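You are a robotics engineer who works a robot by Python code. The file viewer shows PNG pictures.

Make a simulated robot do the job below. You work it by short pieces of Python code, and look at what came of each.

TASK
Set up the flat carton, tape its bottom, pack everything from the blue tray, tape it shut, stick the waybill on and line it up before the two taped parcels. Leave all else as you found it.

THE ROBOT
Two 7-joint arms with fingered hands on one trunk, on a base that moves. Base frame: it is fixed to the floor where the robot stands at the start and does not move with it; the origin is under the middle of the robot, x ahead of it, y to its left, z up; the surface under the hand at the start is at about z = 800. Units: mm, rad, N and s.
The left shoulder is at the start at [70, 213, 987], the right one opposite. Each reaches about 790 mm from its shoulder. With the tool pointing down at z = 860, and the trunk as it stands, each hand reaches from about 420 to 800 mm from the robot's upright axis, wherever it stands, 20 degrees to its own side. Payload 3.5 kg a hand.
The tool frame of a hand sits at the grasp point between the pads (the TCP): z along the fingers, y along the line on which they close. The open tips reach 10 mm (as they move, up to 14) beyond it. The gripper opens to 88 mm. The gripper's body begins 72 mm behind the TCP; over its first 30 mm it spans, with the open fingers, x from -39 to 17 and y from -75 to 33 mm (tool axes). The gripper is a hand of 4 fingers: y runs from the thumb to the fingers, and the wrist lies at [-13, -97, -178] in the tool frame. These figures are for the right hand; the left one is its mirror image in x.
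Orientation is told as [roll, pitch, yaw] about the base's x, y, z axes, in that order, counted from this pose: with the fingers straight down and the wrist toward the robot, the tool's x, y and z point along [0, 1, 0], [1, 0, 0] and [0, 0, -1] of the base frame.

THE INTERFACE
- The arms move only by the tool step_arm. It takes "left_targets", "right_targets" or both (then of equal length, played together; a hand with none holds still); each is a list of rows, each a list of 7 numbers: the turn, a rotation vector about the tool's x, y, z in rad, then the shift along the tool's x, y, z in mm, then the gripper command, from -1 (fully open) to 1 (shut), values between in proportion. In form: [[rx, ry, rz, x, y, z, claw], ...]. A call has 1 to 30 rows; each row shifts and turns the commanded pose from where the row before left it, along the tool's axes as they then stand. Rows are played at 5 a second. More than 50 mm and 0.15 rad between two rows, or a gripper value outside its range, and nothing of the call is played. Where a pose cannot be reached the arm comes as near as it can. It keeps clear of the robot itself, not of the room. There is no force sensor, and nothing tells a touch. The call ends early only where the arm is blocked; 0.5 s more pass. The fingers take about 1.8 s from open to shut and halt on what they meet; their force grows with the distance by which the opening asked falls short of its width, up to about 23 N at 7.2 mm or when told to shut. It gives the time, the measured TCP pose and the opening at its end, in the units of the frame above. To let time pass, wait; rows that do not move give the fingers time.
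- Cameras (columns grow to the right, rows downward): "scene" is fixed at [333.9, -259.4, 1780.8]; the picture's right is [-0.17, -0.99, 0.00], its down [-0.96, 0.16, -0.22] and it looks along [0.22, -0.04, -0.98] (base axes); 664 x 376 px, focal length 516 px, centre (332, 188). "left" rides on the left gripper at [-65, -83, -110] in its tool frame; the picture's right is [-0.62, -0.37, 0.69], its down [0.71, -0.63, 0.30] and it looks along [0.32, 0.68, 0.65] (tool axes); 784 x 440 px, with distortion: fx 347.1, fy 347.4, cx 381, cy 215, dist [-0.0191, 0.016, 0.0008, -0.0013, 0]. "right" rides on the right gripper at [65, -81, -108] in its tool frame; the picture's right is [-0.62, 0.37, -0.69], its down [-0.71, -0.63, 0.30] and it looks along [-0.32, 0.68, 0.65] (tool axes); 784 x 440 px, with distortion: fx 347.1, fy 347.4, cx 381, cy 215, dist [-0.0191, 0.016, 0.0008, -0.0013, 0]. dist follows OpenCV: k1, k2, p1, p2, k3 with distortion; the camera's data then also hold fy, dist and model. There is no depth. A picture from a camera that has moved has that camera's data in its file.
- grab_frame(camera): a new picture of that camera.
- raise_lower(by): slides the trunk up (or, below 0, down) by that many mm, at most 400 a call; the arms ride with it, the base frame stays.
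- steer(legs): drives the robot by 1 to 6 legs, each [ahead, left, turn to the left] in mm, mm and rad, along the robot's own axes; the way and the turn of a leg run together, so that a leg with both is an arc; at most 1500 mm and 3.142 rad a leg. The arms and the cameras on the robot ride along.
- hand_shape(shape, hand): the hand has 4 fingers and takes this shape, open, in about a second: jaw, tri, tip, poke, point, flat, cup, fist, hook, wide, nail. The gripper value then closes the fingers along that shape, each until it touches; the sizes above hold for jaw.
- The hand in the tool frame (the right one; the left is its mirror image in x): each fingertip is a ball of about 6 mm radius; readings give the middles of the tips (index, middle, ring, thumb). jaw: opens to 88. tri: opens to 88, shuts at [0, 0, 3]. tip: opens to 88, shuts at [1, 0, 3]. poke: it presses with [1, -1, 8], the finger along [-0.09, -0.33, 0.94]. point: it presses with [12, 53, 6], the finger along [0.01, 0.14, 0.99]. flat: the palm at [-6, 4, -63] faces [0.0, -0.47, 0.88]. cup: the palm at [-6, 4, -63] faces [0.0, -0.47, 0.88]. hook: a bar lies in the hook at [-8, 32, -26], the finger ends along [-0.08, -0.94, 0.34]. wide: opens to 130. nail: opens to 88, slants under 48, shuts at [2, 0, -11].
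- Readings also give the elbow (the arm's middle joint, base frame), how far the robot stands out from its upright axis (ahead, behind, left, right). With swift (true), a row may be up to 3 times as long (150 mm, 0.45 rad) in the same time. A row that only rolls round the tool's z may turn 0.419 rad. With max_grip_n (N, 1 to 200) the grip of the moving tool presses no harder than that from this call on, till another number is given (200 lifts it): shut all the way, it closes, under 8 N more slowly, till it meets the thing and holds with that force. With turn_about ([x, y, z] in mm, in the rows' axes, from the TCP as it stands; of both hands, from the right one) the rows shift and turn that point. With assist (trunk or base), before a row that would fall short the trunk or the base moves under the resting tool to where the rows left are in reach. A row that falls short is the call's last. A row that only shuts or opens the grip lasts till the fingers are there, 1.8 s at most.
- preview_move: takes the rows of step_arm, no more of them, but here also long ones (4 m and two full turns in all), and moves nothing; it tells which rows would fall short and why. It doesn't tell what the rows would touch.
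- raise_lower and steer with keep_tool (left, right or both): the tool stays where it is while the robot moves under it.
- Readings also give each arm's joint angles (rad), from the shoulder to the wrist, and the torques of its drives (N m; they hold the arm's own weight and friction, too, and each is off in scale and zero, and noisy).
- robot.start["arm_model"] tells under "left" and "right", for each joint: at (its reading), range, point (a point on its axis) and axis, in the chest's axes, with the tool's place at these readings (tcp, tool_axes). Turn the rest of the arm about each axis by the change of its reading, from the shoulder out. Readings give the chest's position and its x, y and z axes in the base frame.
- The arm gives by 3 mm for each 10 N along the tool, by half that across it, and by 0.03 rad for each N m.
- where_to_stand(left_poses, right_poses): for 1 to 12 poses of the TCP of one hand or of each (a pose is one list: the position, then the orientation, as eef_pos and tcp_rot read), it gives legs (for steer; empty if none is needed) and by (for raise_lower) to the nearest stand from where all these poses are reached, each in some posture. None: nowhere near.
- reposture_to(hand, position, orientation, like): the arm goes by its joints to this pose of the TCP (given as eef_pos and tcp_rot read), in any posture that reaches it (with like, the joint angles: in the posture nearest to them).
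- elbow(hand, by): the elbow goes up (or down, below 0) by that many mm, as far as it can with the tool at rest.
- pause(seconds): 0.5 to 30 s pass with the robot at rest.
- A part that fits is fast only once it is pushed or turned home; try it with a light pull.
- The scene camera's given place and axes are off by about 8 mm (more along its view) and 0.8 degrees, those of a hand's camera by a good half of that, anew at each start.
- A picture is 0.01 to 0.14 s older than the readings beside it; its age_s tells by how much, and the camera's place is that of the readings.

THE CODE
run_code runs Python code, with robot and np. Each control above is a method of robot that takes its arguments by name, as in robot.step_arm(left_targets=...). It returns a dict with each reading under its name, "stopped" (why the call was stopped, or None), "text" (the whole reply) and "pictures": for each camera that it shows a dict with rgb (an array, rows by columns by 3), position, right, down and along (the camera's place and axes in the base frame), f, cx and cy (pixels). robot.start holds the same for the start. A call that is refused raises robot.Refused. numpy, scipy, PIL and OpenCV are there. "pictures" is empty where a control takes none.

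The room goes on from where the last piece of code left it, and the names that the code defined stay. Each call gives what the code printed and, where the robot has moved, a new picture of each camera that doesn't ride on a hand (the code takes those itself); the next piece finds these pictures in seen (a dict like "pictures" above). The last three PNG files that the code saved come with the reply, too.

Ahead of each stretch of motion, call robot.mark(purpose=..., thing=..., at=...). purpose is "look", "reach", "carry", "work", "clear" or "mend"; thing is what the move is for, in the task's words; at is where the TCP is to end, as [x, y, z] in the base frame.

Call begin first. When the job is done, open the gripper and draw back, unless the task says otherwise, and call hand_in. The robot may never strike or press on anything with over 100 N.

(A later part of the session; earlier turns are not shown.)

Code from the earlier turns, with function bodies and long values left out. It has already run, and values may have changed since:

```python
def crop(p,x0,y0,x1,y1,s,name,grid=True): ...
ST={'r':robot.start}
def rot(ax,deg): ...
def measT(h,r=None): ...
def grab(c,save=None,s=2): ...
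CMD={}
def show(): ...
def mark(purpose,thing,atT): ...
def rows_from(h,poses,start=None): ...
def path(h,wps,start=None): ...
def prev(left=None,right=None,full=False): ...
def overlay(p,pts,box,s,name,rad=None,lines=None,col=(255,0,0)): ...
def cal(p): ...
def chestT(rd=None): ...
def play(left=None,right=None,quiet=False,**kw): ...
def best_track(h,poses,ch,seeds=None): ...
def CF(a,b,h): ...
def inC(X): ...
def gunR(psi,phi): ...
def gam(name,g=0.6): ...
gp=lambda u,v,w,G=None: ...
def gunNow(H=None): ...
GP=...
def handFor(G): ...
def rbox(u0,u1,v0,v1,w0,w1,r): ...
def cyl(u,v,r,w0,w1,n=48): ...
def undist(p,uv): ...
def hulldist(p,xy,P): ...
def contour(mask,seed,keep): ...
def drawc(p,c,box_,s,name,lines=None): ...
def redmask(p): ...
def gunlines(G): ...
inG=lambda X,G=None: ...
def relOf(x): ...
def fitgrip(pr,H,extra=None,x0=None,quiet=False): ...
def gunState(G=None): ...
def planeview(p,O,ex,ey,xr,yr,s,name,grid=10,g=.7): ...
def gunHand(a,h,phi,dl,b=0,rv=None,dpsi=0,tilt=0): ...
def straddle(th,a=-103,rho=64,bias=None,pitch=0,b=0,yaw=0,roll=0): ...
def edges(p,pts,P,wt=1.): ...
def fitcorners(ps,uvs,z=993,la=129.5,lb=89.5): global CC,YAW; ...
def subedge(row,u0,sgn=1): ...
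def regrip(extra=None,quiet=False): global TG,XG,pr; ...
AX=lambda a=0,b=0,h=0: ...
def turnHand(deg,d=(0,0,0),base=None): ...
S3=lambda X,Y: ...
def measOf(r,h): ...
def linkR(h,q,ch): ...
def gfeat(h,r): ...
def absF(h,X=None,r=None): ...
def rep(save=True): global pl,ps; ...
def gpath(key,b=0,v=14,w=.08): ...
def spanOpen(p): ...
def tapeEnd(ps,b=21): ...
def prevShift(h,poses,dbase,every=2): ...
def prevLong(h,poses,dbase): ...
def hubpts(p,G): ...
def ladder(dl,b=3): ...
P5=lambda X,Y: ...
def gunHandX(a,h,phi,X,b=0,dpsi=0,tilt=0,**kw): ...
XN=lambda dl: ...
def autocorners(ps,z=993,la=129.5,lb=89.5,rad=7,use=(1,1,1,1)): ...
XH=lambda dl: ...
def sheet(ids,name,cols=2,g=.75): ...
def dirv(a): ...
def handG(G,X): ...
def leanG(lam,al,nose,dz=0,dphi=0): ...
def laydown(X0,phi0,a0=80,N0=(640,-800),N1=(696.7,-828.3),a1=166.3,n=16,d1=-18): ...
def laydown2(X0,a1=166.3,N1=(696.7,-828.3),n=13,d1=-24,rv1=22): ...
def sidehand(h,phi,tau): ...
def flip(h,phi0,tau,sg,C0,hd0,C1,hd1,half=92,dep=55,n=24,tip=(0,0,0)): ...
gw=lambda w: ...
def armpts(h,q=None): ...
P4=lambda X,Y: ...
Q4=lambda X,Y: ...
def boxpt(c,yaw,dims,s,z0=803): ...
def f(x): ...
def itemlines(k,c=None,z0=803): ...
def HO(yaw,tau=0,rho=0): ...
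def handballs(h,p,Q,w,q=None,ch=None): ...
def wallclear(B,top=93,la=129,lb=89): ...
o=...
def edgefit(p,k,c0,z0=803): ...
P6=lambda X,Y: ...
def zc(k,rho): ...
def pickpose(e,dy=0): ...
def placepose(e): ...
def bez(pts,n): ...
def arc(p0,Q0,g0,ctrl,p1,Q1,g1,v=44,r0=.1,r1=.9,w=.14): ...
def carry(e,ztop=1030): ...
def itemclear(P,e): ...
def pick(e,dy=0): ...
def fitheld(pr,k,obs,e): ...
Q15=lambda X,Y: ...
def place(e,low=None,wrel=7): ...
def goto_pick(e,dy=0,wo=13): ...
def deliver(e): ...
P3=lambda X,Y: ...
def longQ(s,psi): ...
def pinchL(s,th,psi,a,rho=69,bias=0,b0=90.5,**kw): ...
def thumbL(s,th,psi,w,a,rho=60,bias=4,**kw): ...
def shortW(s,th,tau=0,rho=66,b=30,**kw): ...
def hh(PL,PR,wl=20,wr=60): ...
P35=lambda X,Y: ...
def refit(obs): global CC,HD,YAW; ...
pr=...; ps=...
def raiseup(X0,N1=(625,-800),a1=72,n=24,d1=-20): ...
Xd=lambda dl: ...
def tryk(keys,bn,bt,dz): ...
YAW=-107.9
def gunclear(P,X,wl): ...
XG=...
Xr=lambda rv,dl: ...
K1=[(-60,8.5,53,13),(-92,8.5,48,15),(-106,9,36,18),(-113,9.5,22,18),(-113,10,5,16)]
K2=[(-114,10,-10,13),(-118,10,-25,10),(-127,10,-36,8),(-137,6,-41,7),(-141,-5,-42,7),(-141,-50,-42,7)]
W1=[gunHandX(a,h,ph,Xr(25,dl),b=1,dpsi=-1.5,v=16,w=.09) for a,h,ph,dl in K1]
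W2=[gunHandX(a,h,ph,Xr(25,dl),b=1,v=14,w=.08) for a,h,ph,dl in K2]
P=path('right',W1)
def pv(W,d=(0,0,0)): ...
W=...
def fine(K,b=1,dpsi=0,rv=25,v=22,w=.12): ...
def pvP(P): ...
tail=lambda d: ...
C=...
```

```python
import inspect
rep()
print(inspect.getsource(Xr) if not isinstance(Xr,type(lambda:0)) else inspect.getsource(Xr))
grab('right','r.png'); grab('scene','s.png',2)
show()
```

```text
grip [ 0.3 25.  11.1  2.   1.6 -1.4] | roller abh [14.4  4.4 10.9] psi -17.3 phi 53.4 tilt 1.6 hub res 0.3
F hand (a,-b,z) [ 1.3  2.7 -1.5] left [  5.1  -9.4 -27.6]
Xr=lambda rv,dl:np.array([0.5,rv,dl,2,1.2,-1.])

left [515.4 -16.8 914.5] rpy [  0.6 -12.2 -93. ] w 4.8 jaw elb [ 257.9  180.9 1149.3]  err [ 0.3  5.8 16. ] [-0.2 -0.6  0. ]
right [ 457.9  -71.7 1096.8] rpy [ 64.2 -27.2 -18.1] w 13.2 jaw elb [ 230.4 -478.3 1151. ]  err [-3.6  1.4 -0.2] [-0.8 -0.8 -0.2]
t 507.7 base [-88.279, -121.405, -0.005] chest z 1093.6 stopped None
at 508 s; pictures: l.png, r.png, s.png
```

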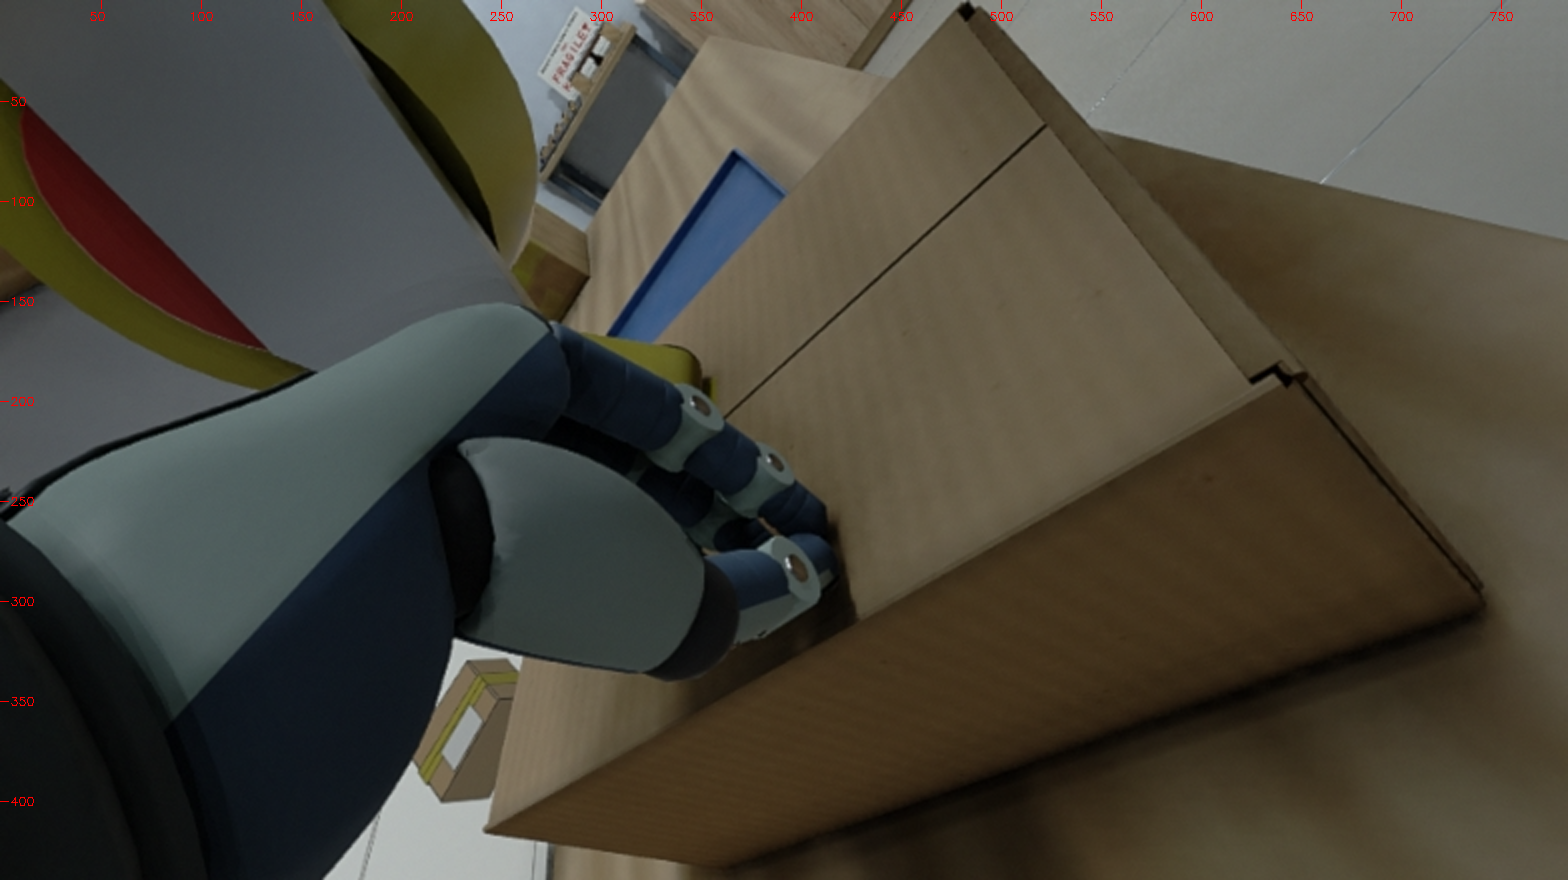

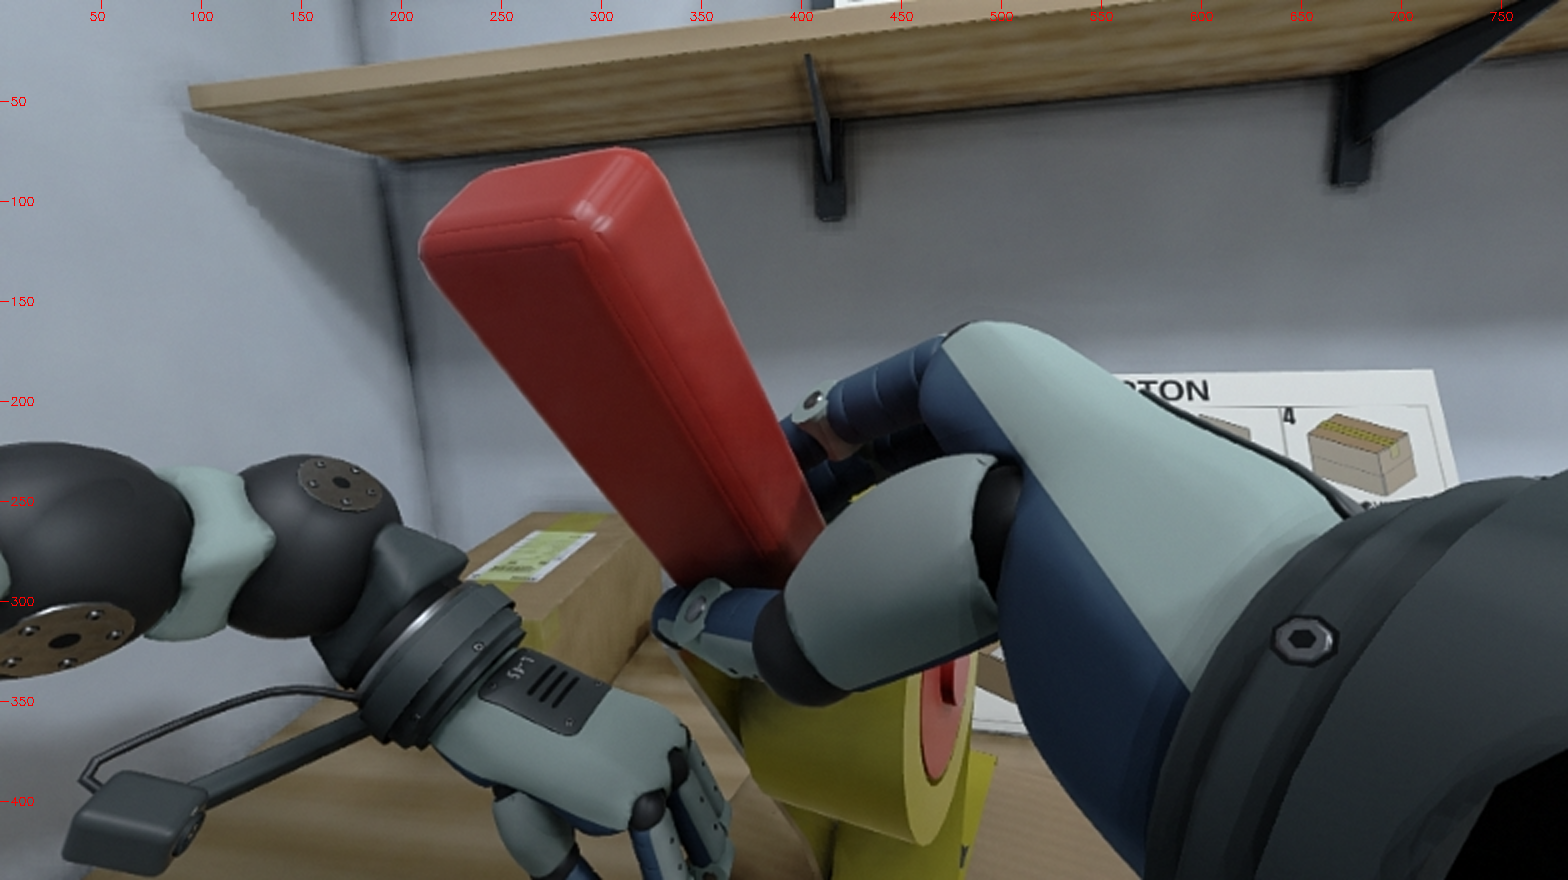

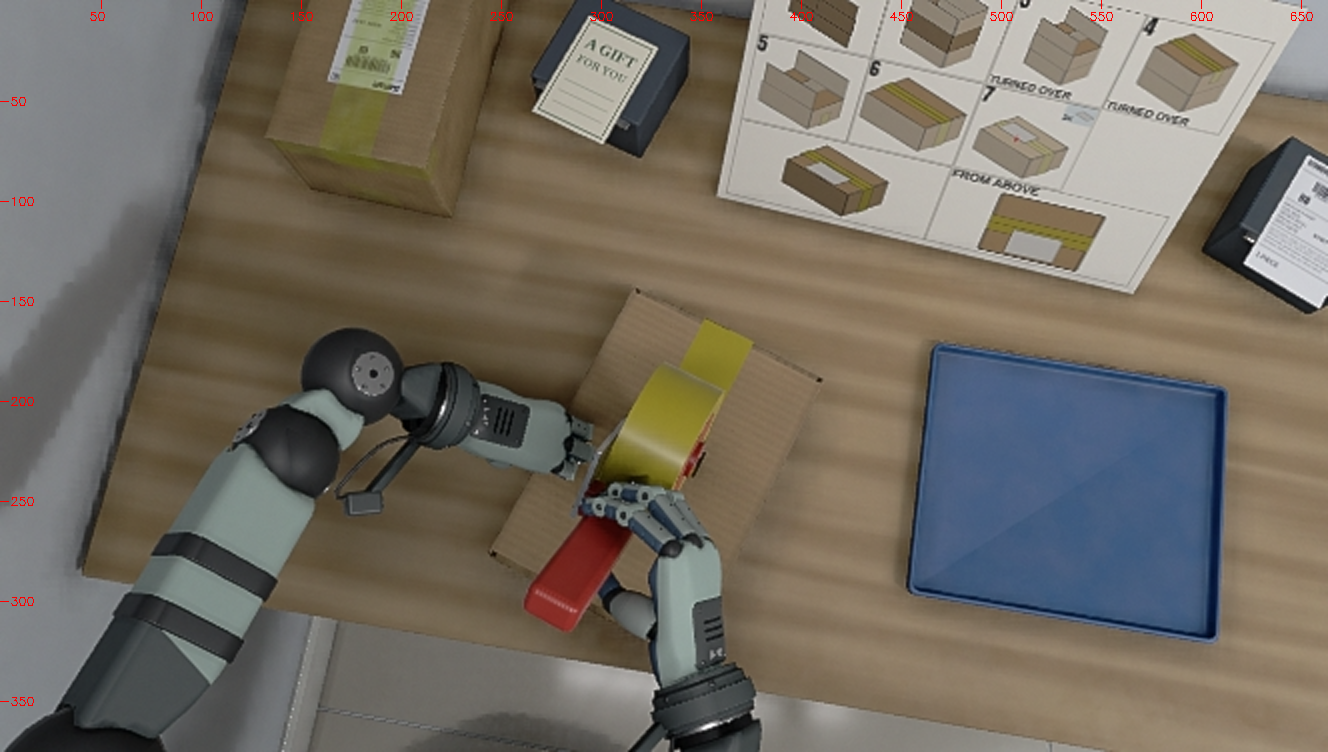

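```python
import linecache
ks=sorted([k for k in linecache.cache if k.startswith('code')],key=lambda s:int(s[4:]))
print(ks[-5:])
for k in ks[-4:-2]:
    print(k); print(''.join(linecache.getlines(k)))
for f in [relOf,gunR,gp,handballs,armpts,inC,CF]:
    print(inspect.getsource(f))
print(GP.shape,GP.min(0),GP.max(0))
```

```text
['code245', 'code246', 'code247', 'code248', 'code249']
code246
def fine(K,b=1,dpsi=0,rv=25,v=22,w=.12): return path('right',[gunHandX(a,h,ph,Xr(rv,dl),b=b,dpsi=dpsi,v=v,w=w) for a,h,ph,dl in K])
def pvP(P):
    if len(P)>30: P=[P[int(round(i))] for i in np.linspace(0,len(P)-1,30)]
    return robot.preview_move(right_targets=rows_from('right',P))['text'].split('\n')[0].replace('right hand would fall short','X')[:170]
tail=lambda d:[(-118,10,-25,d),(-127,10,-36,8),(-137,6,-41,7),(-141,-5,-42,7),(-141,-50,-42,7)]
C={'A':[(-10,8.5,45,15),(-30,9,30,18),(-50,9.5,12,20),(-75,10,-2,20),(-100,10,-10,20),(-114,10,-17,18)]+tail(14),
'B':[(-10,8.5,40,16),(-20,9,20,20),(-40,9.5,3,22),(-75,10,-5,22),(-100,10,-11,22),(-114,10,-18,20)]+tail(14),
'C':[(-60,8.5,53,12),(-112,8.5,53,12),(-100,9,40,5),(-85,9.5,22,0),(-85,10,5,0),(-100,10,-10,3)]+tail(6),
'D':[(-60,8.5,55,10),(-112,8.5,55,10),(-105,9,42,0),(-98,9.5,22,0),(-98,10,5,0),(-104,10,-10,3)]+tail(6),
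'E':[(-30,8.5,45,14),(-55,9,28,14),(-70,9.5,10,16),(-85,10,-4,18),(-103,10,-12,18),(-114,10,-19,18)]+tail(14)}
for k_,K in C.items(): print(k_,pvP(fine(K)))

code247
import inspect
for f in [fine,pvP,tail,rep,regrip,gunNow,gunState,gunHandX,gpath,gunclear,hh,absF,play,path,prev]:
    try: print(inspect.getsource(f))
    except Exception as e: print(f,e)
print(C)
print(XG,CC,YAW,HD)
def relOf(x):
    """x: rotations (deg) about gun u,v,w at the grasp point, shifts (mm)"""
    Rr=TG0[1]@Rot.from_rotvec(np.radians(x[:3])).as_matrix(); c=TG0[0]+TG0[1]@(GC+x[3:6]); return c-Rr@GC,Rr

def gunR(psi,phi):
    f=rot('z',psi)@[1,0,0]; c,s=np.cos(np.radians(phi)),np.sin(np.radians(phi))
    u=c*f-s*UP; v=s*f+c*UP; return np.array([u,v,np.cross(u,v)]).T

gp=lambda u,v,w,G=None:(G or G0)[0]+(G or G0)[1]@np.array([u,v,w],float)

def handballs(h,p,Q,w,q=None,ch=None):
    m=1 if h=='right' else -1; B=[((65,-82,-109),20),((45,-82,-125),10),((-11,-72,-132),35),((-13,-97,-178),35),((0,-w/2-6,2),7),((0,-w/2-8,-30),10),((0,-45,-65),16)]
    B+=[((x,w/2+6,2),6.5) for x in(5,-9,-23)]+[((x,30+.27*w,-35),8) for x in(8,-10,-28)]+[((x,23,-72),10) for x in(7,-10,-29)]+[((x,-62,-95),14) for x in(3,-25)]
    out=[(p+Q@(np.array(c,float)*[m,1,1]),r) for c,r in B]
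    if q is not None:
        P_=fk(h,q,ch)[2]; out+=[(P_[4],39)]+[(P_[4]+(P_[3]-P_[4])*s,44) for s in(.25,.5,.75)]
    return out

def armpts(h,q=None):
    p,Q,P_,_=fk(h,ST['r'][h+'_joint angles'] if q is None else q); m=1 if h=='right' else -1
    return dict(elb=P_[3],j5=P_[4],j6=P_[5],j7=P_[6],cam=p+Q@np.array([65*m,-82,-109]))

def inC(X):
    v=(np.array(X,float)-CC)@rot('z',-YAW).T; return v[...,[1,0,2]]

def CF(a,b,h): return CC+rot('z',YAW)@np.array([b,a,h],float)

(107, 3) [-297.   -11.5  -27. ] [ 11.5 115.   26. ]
at 508 s; pictures: none, as the robot has not moved
```

```python
def boxd(X):
    v=inC(X); q=np.abs(v-[0,0,-52])-[132,92,52]
    return np.linalg.norm(np.maximum(q,0),axis=-1)+np.minimum(q.max(-1),0)
def tabd(X):
    X=np.atleast_2d(X); dz=X[:,2]-800; dn=358-X[:,0]; dz2=770-X[:,2]
    return np.where(dn>0,np.hypot(dn,np.maximum(np.maximum(dz,dz2),0)),dz)
def chk(K,b=1,rv=25):
    LB_=handballs('left',*measT('left'),4.8)
    for a,h,ph,dl in K:
        w=gunHandX(a,h,ph,Xr(rv,dl),b=b); t=relOf(Xr(rv,dl)); o=w['p']+w['R']@t[0]; Rg=w['R']@t[1]
        X=o+GP@Rg.T; far=np.linalg.norm(GP[:,:2],axis=1)>20
        HB=handballs('right',w['p'],w['R'],13)
        print((a,h,ph,dl),'gun-box %.0f'%boxd(X[far]).min(),'gun-table %.0f'%tabd(X).min(),'gun-left %.0f'%min(np.linalg.norm(X-c,axis=1).min()-r for c,r in LB_),'hand-box %.0f'%min(boxd(c)-r for c,r in HB),'hand-table %.0f'%min(tabd(c)[0]-r for c,r in HB),'tcp',w['p'].round())
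chk([(14,8,53,11)]+C['A'])
print(GP[np.argsort(GP[:,1])[:25]].round())
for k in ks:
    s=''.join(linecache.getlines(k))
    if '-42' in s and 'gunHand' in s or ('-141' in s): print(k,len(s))
```

```text
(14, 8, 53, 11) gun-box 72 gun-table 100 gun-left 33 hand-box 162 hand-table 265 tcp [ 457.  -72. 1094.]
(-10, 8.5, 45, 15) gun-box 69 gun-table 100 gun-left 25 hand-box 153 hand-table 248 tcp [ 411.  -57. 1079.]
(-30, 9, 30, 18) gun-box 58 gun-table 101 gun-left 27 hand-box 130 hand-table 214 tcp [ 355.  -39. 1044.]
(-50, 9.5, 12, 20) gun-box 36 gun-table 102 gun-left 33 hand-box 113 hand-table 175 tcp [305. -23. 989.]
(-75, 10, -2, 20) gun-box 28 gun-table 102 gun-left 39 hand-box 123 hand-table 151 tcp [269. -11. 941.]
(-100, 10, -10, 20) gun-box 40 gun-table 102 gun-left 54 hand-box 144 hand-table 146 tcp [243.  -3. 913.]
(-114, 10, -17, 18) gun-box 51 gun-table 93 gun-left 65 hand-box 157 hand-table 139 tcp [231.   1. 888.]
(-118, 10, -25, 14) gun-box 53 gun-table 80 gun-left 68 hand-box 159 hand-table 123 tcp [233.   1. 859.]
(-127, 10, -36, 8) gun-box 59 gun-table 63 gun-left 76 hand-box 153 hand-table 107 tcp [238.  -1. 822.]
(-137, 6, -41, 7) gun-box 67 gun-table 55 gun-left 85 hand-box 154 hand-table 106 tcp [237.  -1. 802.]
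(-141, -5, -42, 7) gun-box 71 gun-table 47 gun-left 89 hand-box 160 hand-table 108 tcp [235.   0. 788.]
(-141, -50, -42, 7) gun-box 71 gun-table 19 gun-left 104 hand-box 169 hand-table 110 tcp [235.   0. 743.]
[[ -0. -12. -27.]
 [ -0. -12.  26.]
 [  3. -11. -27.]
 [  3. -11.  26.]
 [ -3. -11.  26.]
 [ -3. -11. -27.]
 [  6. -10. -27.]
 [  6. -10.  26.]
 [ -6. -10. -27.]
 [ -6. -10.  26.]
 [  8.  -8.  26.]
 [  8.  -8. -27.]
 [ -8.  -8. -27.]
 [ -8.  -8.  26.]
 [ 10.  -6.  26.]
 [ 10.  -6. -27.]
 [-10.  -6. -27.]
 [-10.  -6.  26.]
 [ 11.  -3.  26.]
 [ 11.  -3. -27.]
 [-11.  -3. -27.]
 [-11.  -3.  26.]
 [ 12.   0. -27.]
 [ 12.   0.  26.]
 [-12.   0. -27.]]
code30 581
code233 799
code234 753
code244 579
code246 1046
at 508 s; pictures: none, as the robot has not moved
```

```python
KE=C['E']
P=fine(KE[:5],b=1,v=22,w=.1); print(len(P),pvP(P))
mark('work','roll the tape along the top seam, lowering the handle',P[-1][0]); play(right=P)
XG[2]=18; TG=relOf(XG); rep(); print(ST['r']['right_fingertips'])
overlay(ps,None,(200,120,460,376),3,'s.png',lines=gunlines(gunNow())+[[CF(-132,0,0),CF(132,0,0)]]); overlay(pr,None,(0,0,784,440),1.5,'r.png',lines=gunlines(gunNow())+[[CF(-132,-92,0),CF(-132,92,0)]])
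```

```text
17 every row is in reach
left [515.5 -20.9 916. ] rpy [  0.5 -12.1 -93.1] w 5.8 jaw elb [ 262.2  180.  1151.4]  err [ 0.5  1.7 17.5] [-0.2 -0.5 -0.1]
right [235.8  -4.  905.9] rpy [ 99.3 -85.8 -51.8] w 14.0 jaw elb [ 107.9 -395.3  831.8]  err [-4.5 -2.1  0.3] [-0.6 -0.6  0.1]
t 513.0 base [-88.341, -121.533, -0.005] chest z 1093.8 stopped None
grip [ 1.3 26.1 18.2  4.3 -1.5 -2.7] | roller abh [-104.2   -0.7   11.4] psi -16.7 phi -13.1 tilt -0.2 hub res 0.0
F hand (a,-b,z) [ 0.9  0.4 -0.2] left [  6.   -2.8 -29.2]
[[5.4, 9.6, 1.4], [-8.7, 14.9, 3.4], [-23.5, 18.8, -0.1], [-1.4, -16.9, 3.5]]
at 513 s; pictures: scene, l.png, s.png, r.png
```

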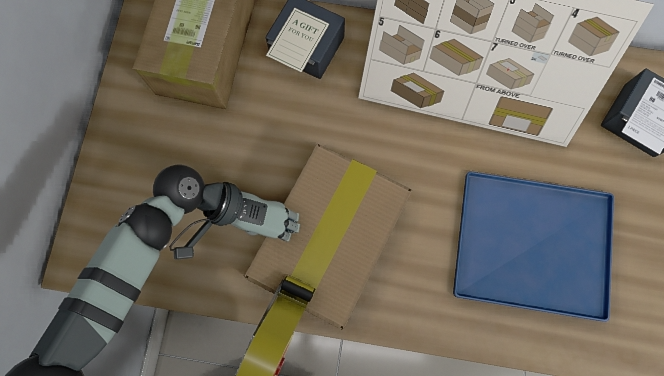

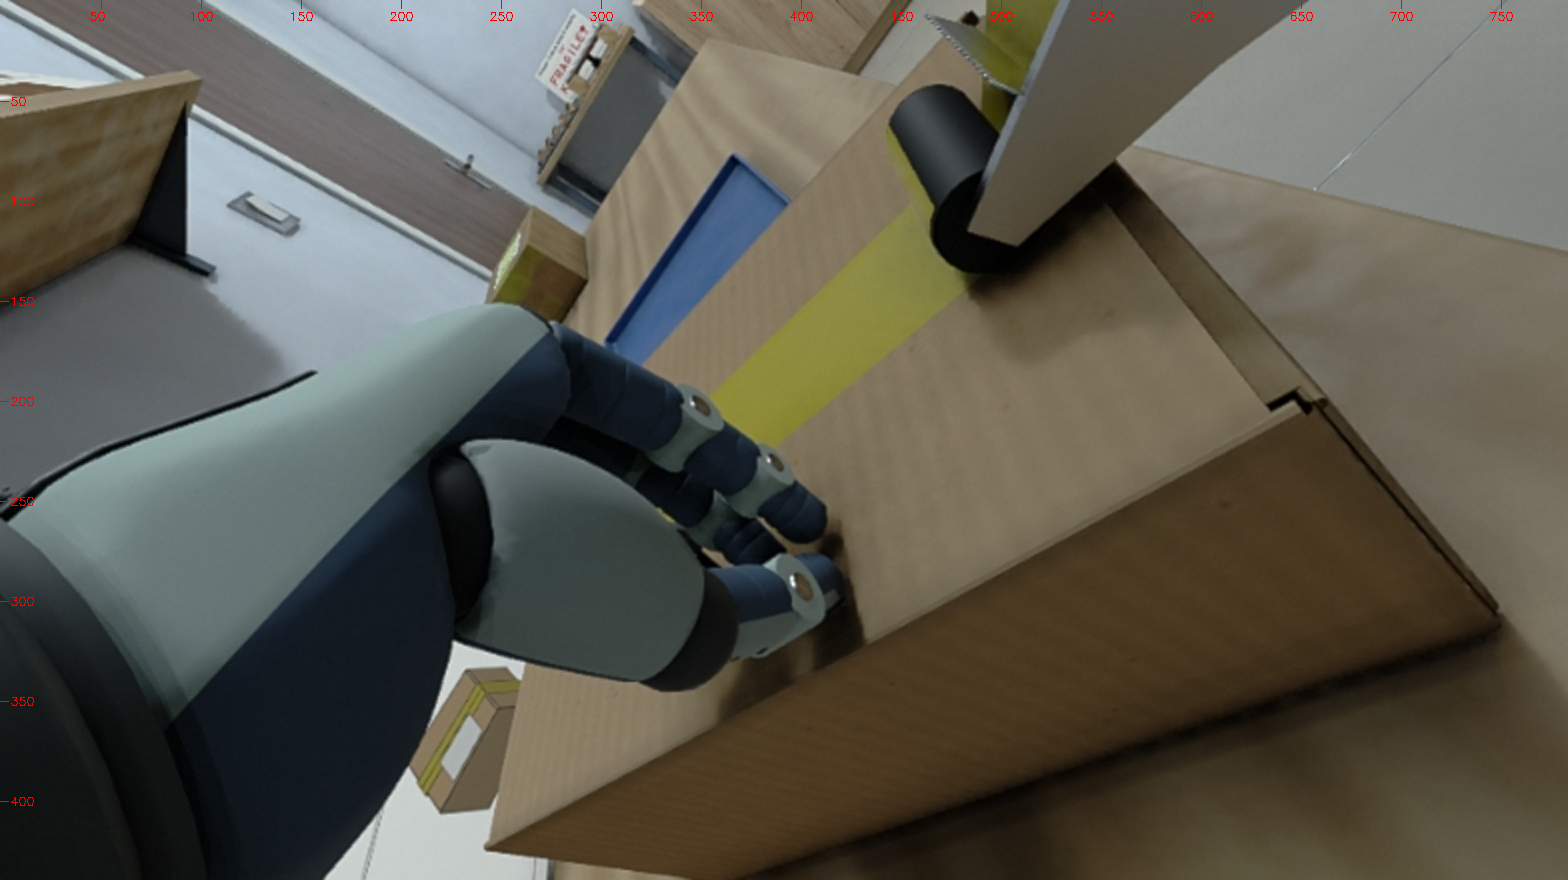

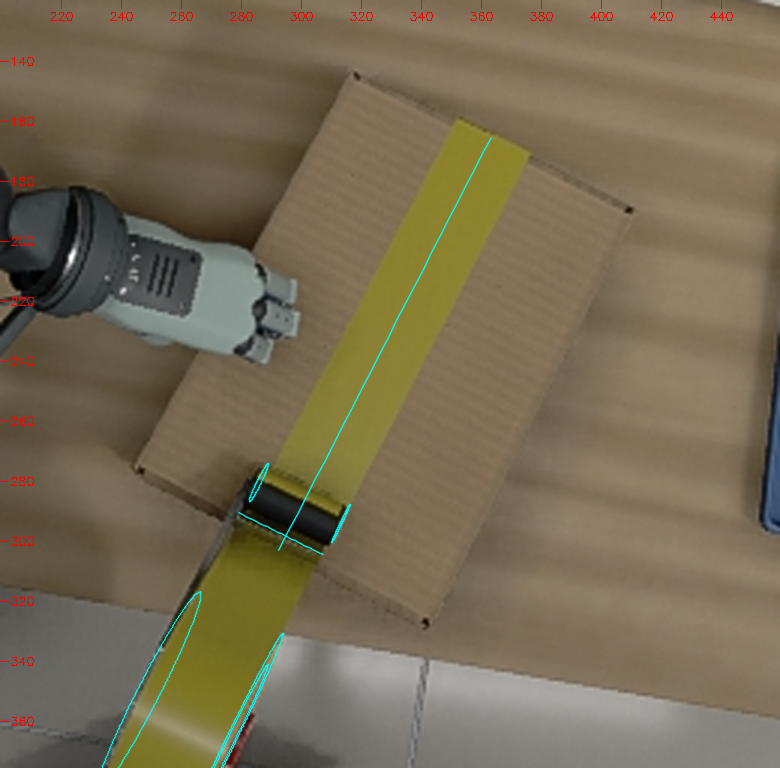

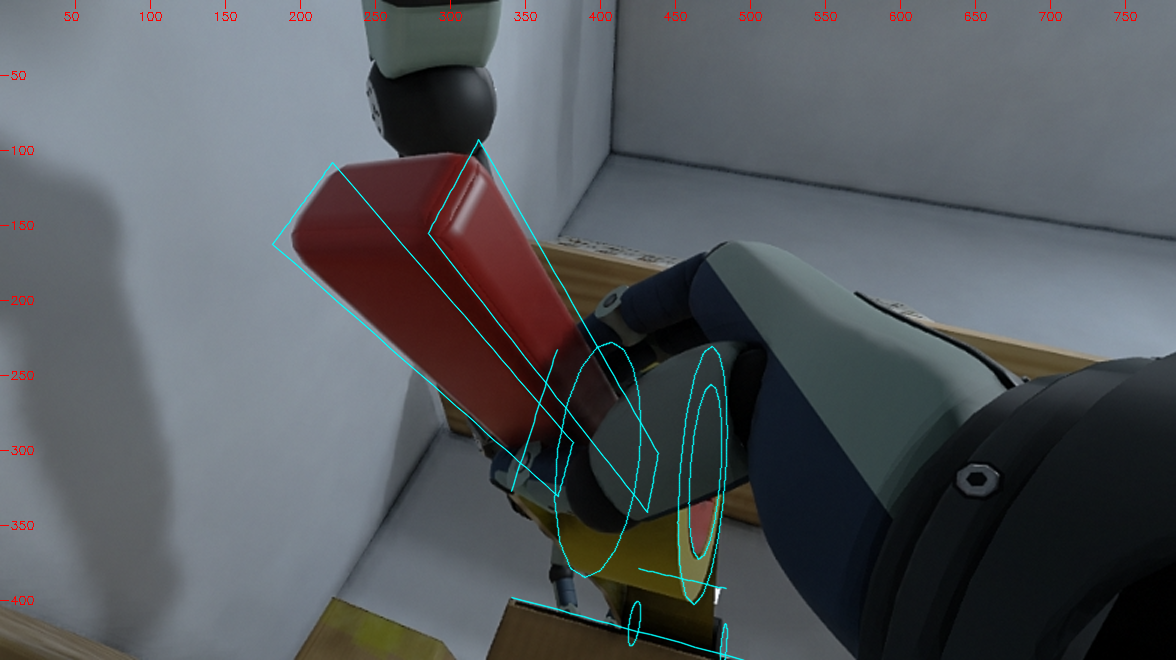

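```python
def fine2(K,b=0,dpsi=0,v=14,w=.08):
    out=[]
    for a,h,ph,dl in K:
        X=XG.copy(); X[2]=dl; out.append(gunHandX(a,h,ph,X,b=b,dpsi=dpsi,v=v,w=w))
    return path('right',out)
print(inC(CMD['right'][0]),inC(measT('right')[0]))
T={}
T[1]=[(-112,10.5,-20,19),(-120,10.5,-27,20),(-129,10,-36,21),(-138,6,-41,22),(-141,-5,-42,23),(-141,-50,-43,25)]
T[2]=[(-112,10.5,-20,19),(-120,10.5,-27,19),(-129,10,-36,19),(-138,6,-41,19),(-141,-5,-42,19),(-141,-50,-43,20)]
T[3]=[(-112,10.5,-20,19),(-120,10.5,-27,19),(-129,10,-36,16),(-138,6,-41,14),(-141,-5,-42,14),(-141,-50,-43,16)]
for k_,K in T.items():
    P=fine2(K); print(k_,len(P),pvP(P), inC(P[0][0]), inC(P[-1][0]))
chk(T[1])
```

```text
[-307.8   -6.3    2.1] [-311.4   -3.     2.4]
1 15 every row is in reach [-312.1   -6.5  -10.5] [-316.1   -6.6 -160. ]
2 15 every row is in reach [-312.1   -6.5  -10.5] [-316.1   -6.7 -160.7]
3 15 every row is in reach [-312.1   -6.5  -10.5] [-316.1   -6.8 -161.3]
(-112, 10.5, -20, 19) gun-box 48 gun-table 88 gun-left 62 hand-box 154 hand-table 131 tcp [235.  -0. 878.]
(-120, 10.5, -27, 20) gun-box 54 gun-table 78 gun-left 69 hand-box 158 hand-table 122 tcp [233.   1. 854.]
(-129, 10, -36, 21) gun-box 61 gun-table 64 gun-left 77 hand-box 157 hand-table 110 tcp [235.  -0. 823.]
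(-138, 6, -41, 22) gun-box 68 gun-table 56 gun-left 85 hand-box 159 hand-table 106 tcp [235.  -0. 804.]
(-141, -5, -42, 23) gun-box 71 gun-table 47 gun-left 89 hand-box 160 hand-table 105 tcp [234.   0. 790.]
(-141, -50, -43, 25) gun-box 71 gun-table 18 gun-left 105 hand-box 162 hand-table 103 tcp [236.  -0. 742.]
at 513 s; pictures: scene
```

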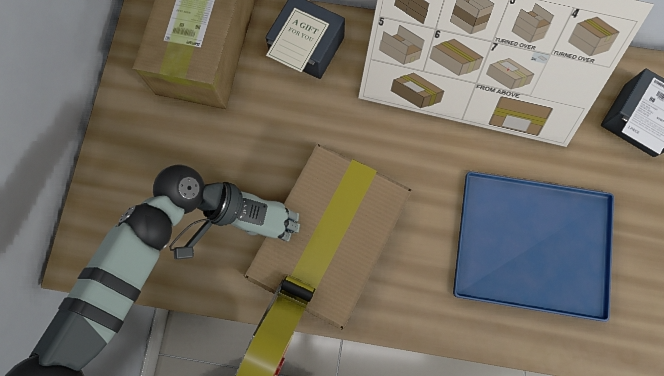

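```python
K=[(-112,10.5,-20,19),(-120,10.5,-27,20),(-128,10,-36,21),(-136,6,-42,22),(-139,-5,-43,23),(-139,-16,-43,23.5)]
P=fine2(K,v=12,w=.07); print(len(P),pvP(P))
mark('work','roll the tape over the near edge onto the end wall',P[-1][0]); play(right=P)
XG[2]=23; TG=relOf(XG); rep(); print(ST['r']['right_fingertips'])
overlay(ps,None,(200,120,460,376),3,'s.png',lines=gunlines(gunNow())+[[CF(-132,0,0),CF(132,0,0)]]); overlay(pr,None,(0,0,784,440),1.5,'r.png',lines=gunlines(gunNow())+[[CF(-132,-92,0),CF(-132,92,0)]])
```

```text
14 every row is in reach
left [514.5 -21.2 915.9] rpy [  0.7 -12.2 -93.2] w 7.2 jaw elb [ 262.2  180.  1151.4]  err [-0.6  1.5 17.4] [-0.2 -0.7 -0.1]
right [227.3   0.6 776.9] rpy [-122.4  -66.5  169.7] w 13.8 jaw elb [  44.6 -315.8  807.4]  err [-7.1  0.2 -0.4] [-1.  -1.8  0.1]
t 516.3 base [-88.341, -121.533, -0.005] chest z 1093.1 stopped None
grip [ -1.1  23.7  18.5  -0.5   2.7 -12.3] | roller abh [-142.1   -0.8  -21.5] psi -20.5 phi -39.6 tilt 0.2 hub res 0.0
F hand (a,-b,z) [11.7  3.3  3.9] left [  3.   -3.  -26.9]
[[5.4, 9.6, 1.4], [-11.8, 15.4, 4.1], [-24.4, 17.8, 0.5], [-0.8, -19.4, 3.2]]
at 516 s; pictures: scene, l.png, s.png, r.png
```

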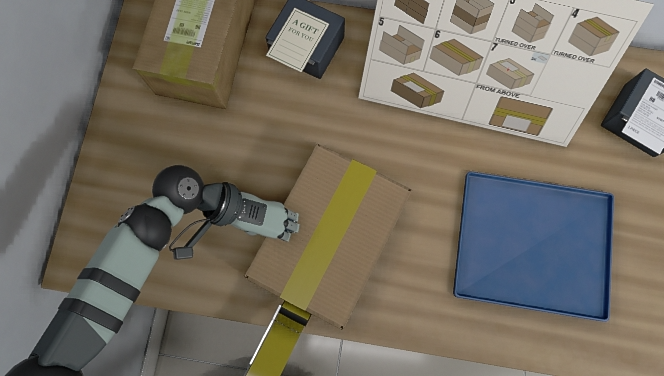

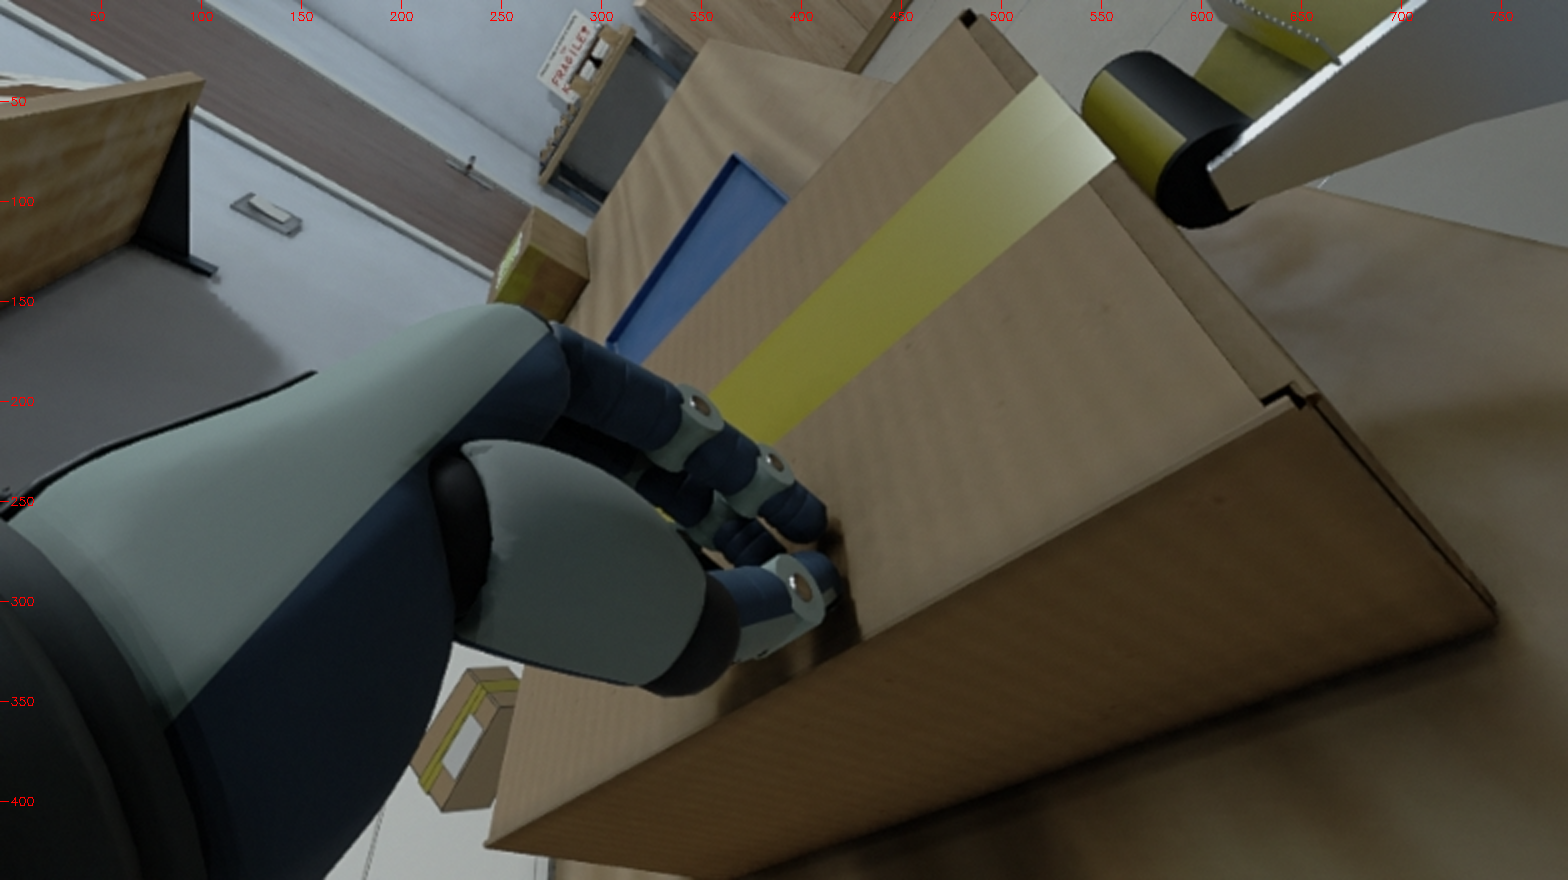

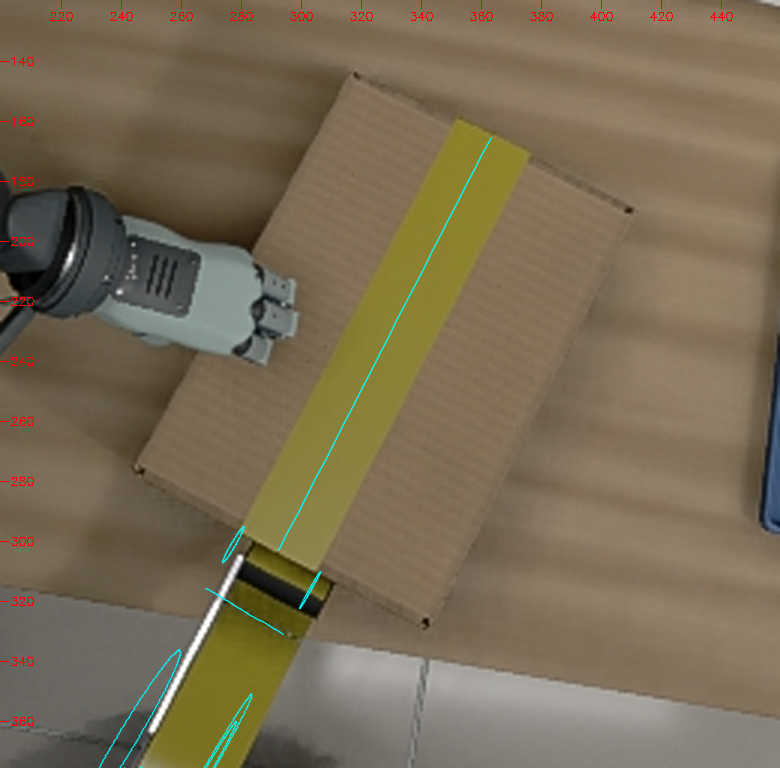

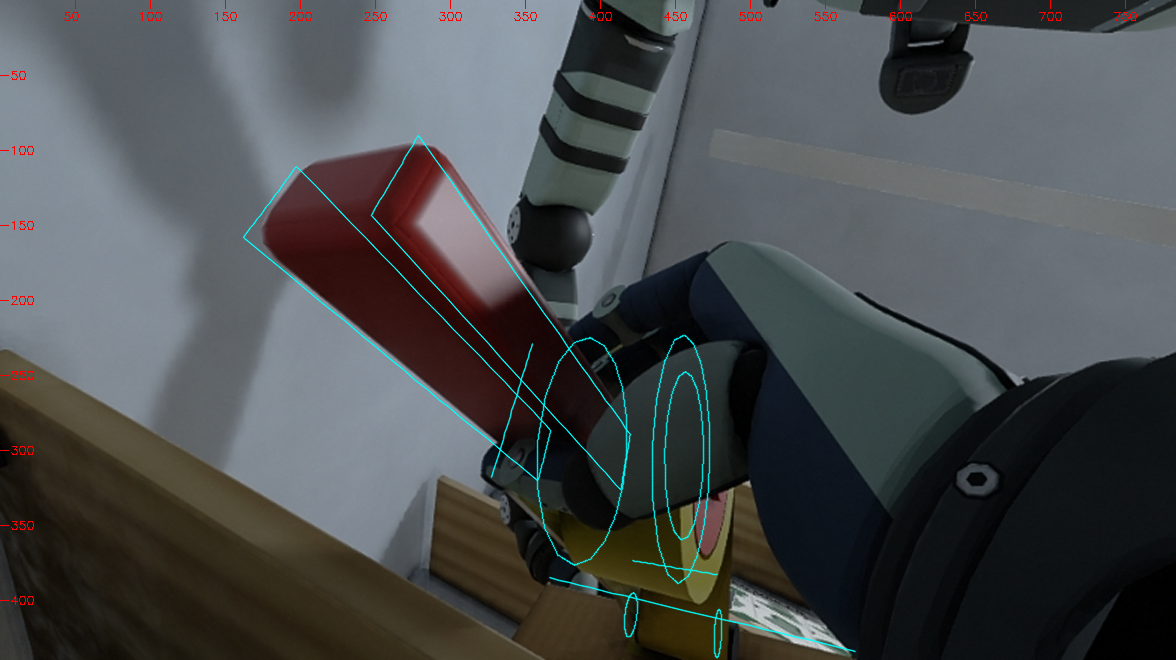

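```python
XG=np.array([0.5,25,18.5,1,1,-3.5]); TG=relOf(XG); print(inC(gunNow()[0]),gunState()[1:])
P=path('right',[dict(d=AX(0.5,-3,-37),v=9)]); print(len(P),pvP(P))
mark('work','roll the tape down the near end wall',P[-1][0]); play(right=P)
print(inC(gunNow()[0]),gunState()[1:]); print('F',absF('right',gp(-140,35,0,gunNow()))@rot('z',YAW+90))
pl=cal(grab('left','l.png')); ps=cal(grab('scene')); pr=cal(grab('right'))
overlay(ps,None,(220,240,400,376),6,'s.png',lines=gunlines(gunNow())+[[CF(-132,0,0),CF(132,0,0)]]); crop(pr,250,250,600,440,4,'r.png'); gam('r.png',.6)
```

```text
[-143.8    3.   -23.6] (np.float64(-18.60570771577751), np.float64(-39.97633169950037), np.float64(-0.4774146746865403))
5 every row is in reach
left [515.1 -20.1 915.7] rpy [  0.7 -12.2 -93.2] w 4.1 jaw elb [ 262.2  180.  1151.4]  err [ 0.1  2.5 17.2] [-0.2 -0.7 -0.1]
right [229.8   2.8 738.5] rpy [-123.1  -67.3  170.4] w 14.8 jaw elb [  24.  -273.5  807.1]  err [-6.  -0.2 -1.8] [-0.6 -1.   0.2]
t 517.8 base [-88.213, -121.594, -0.005] chest z 1093.3 stopped None
[-140.6    0.   -64.6] (np.float64(-18.501411323884465), np.float64(-39.14281513356456), np.float64(-0.6235687816097757))
F [6.4 5.7 1.4]
at 518 s; pictures: scene, l.png, s.png, r.png
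```

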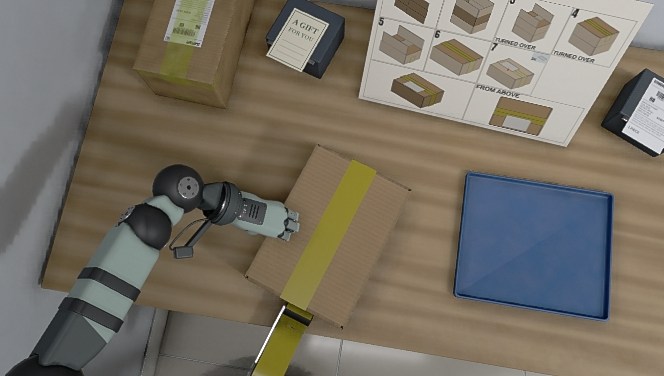

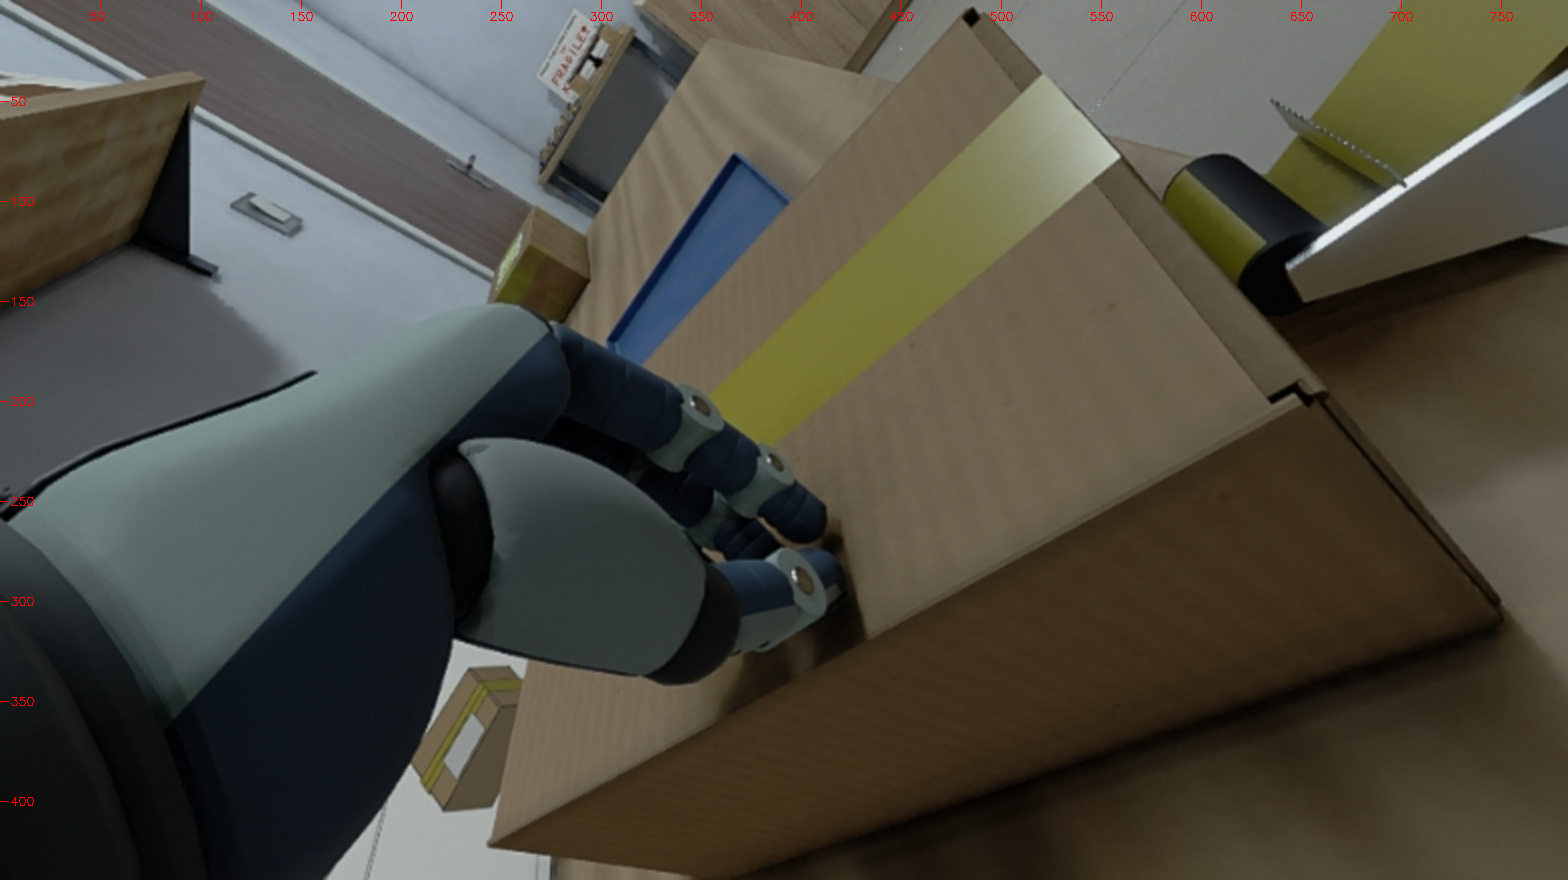

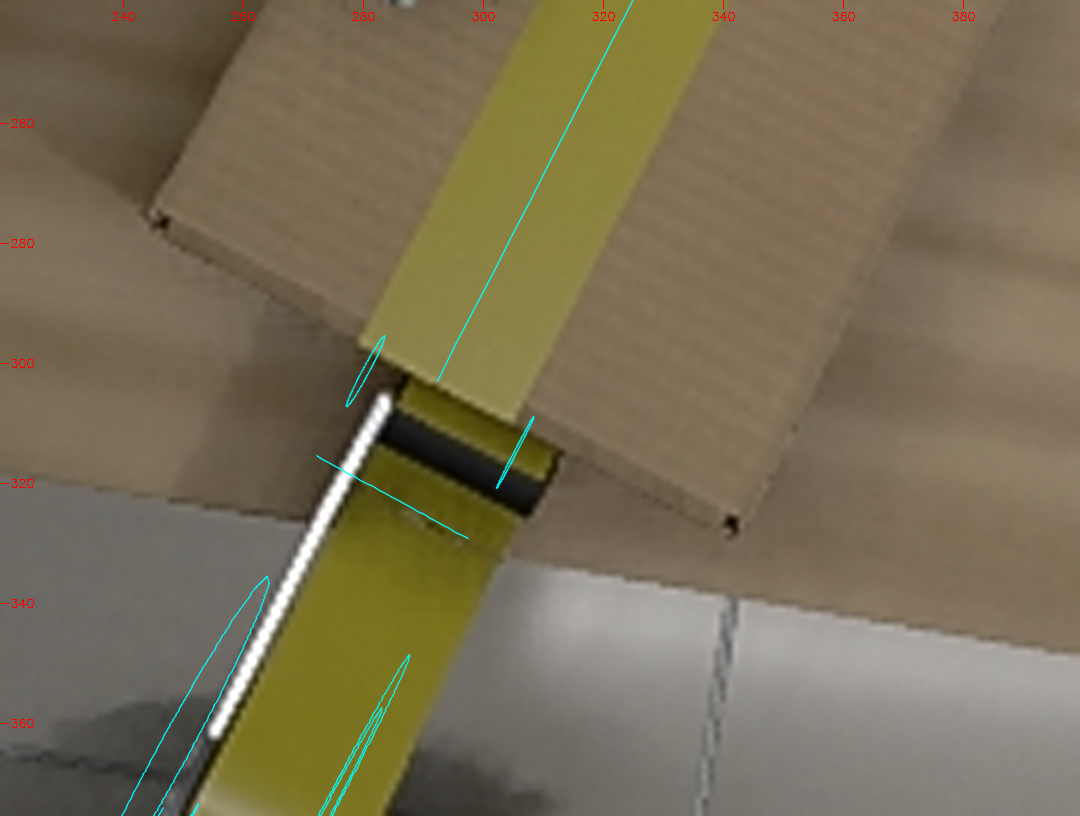

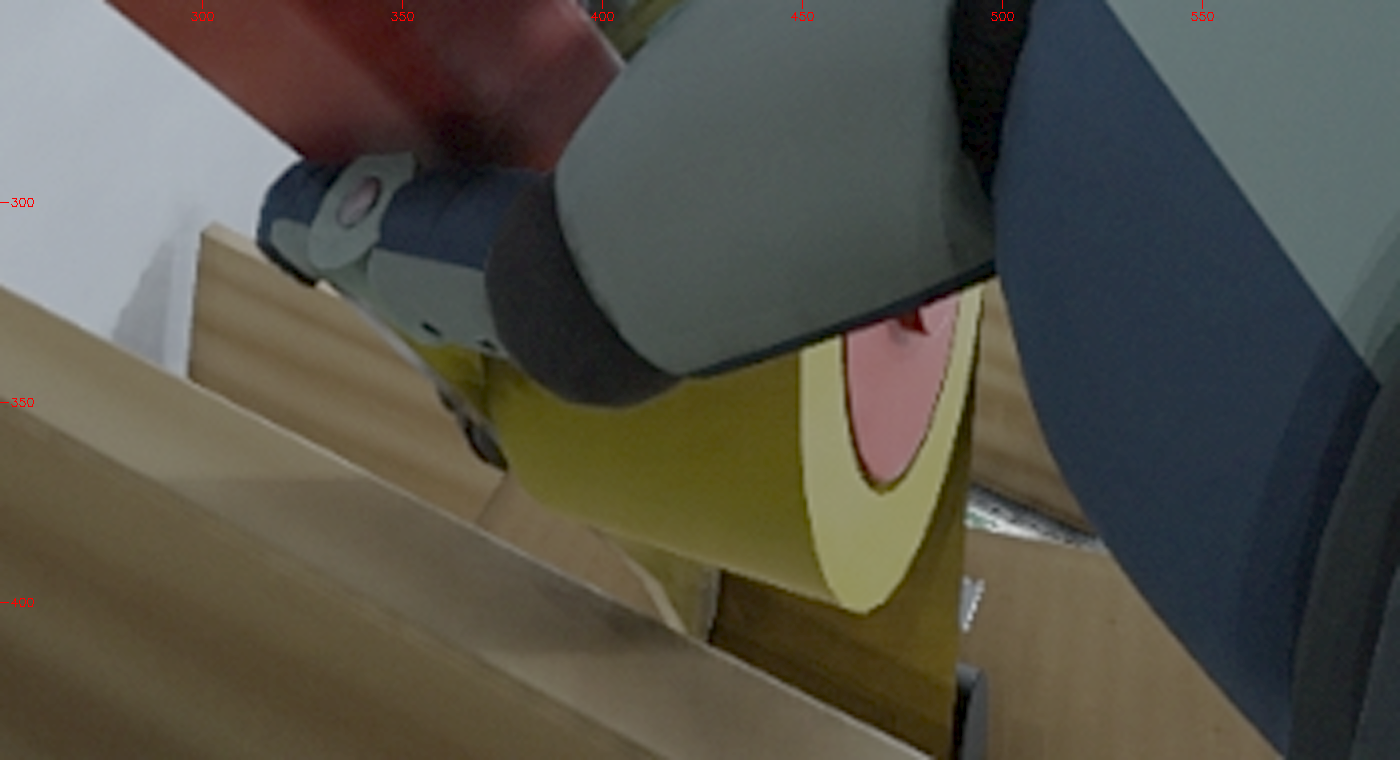

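```python
ims=[grab('right')['rgb'].astype(float) for _ in range(8)]; pa=dict(pr); pa['rgb']=np.mean(ims,0).astype(np.uint8)
L=[[CF(-132,-24,0),CF(-132,-24,-66)],[CF(-132,24,0),CF(-132,24,-66)],[CF(-132,-92,0),CF(-132,92,0)],[CF(-132,-92,-22),CF(-132,92,-22)],[CF(-132,-92,-44),CF(-132,92,-44)]]
overlay(pa,None,(350,350,530,440),8,'r.png',lines=L); gam('r.png',.7); crop(pa,350,350,530,440,8,'r2.png'); gam('r2.png',.7)
print(inC(pr['position']))
```

```text
[-384.4   66.9 -294. ]
at 518 s; pictures: r.png, r2.png
```

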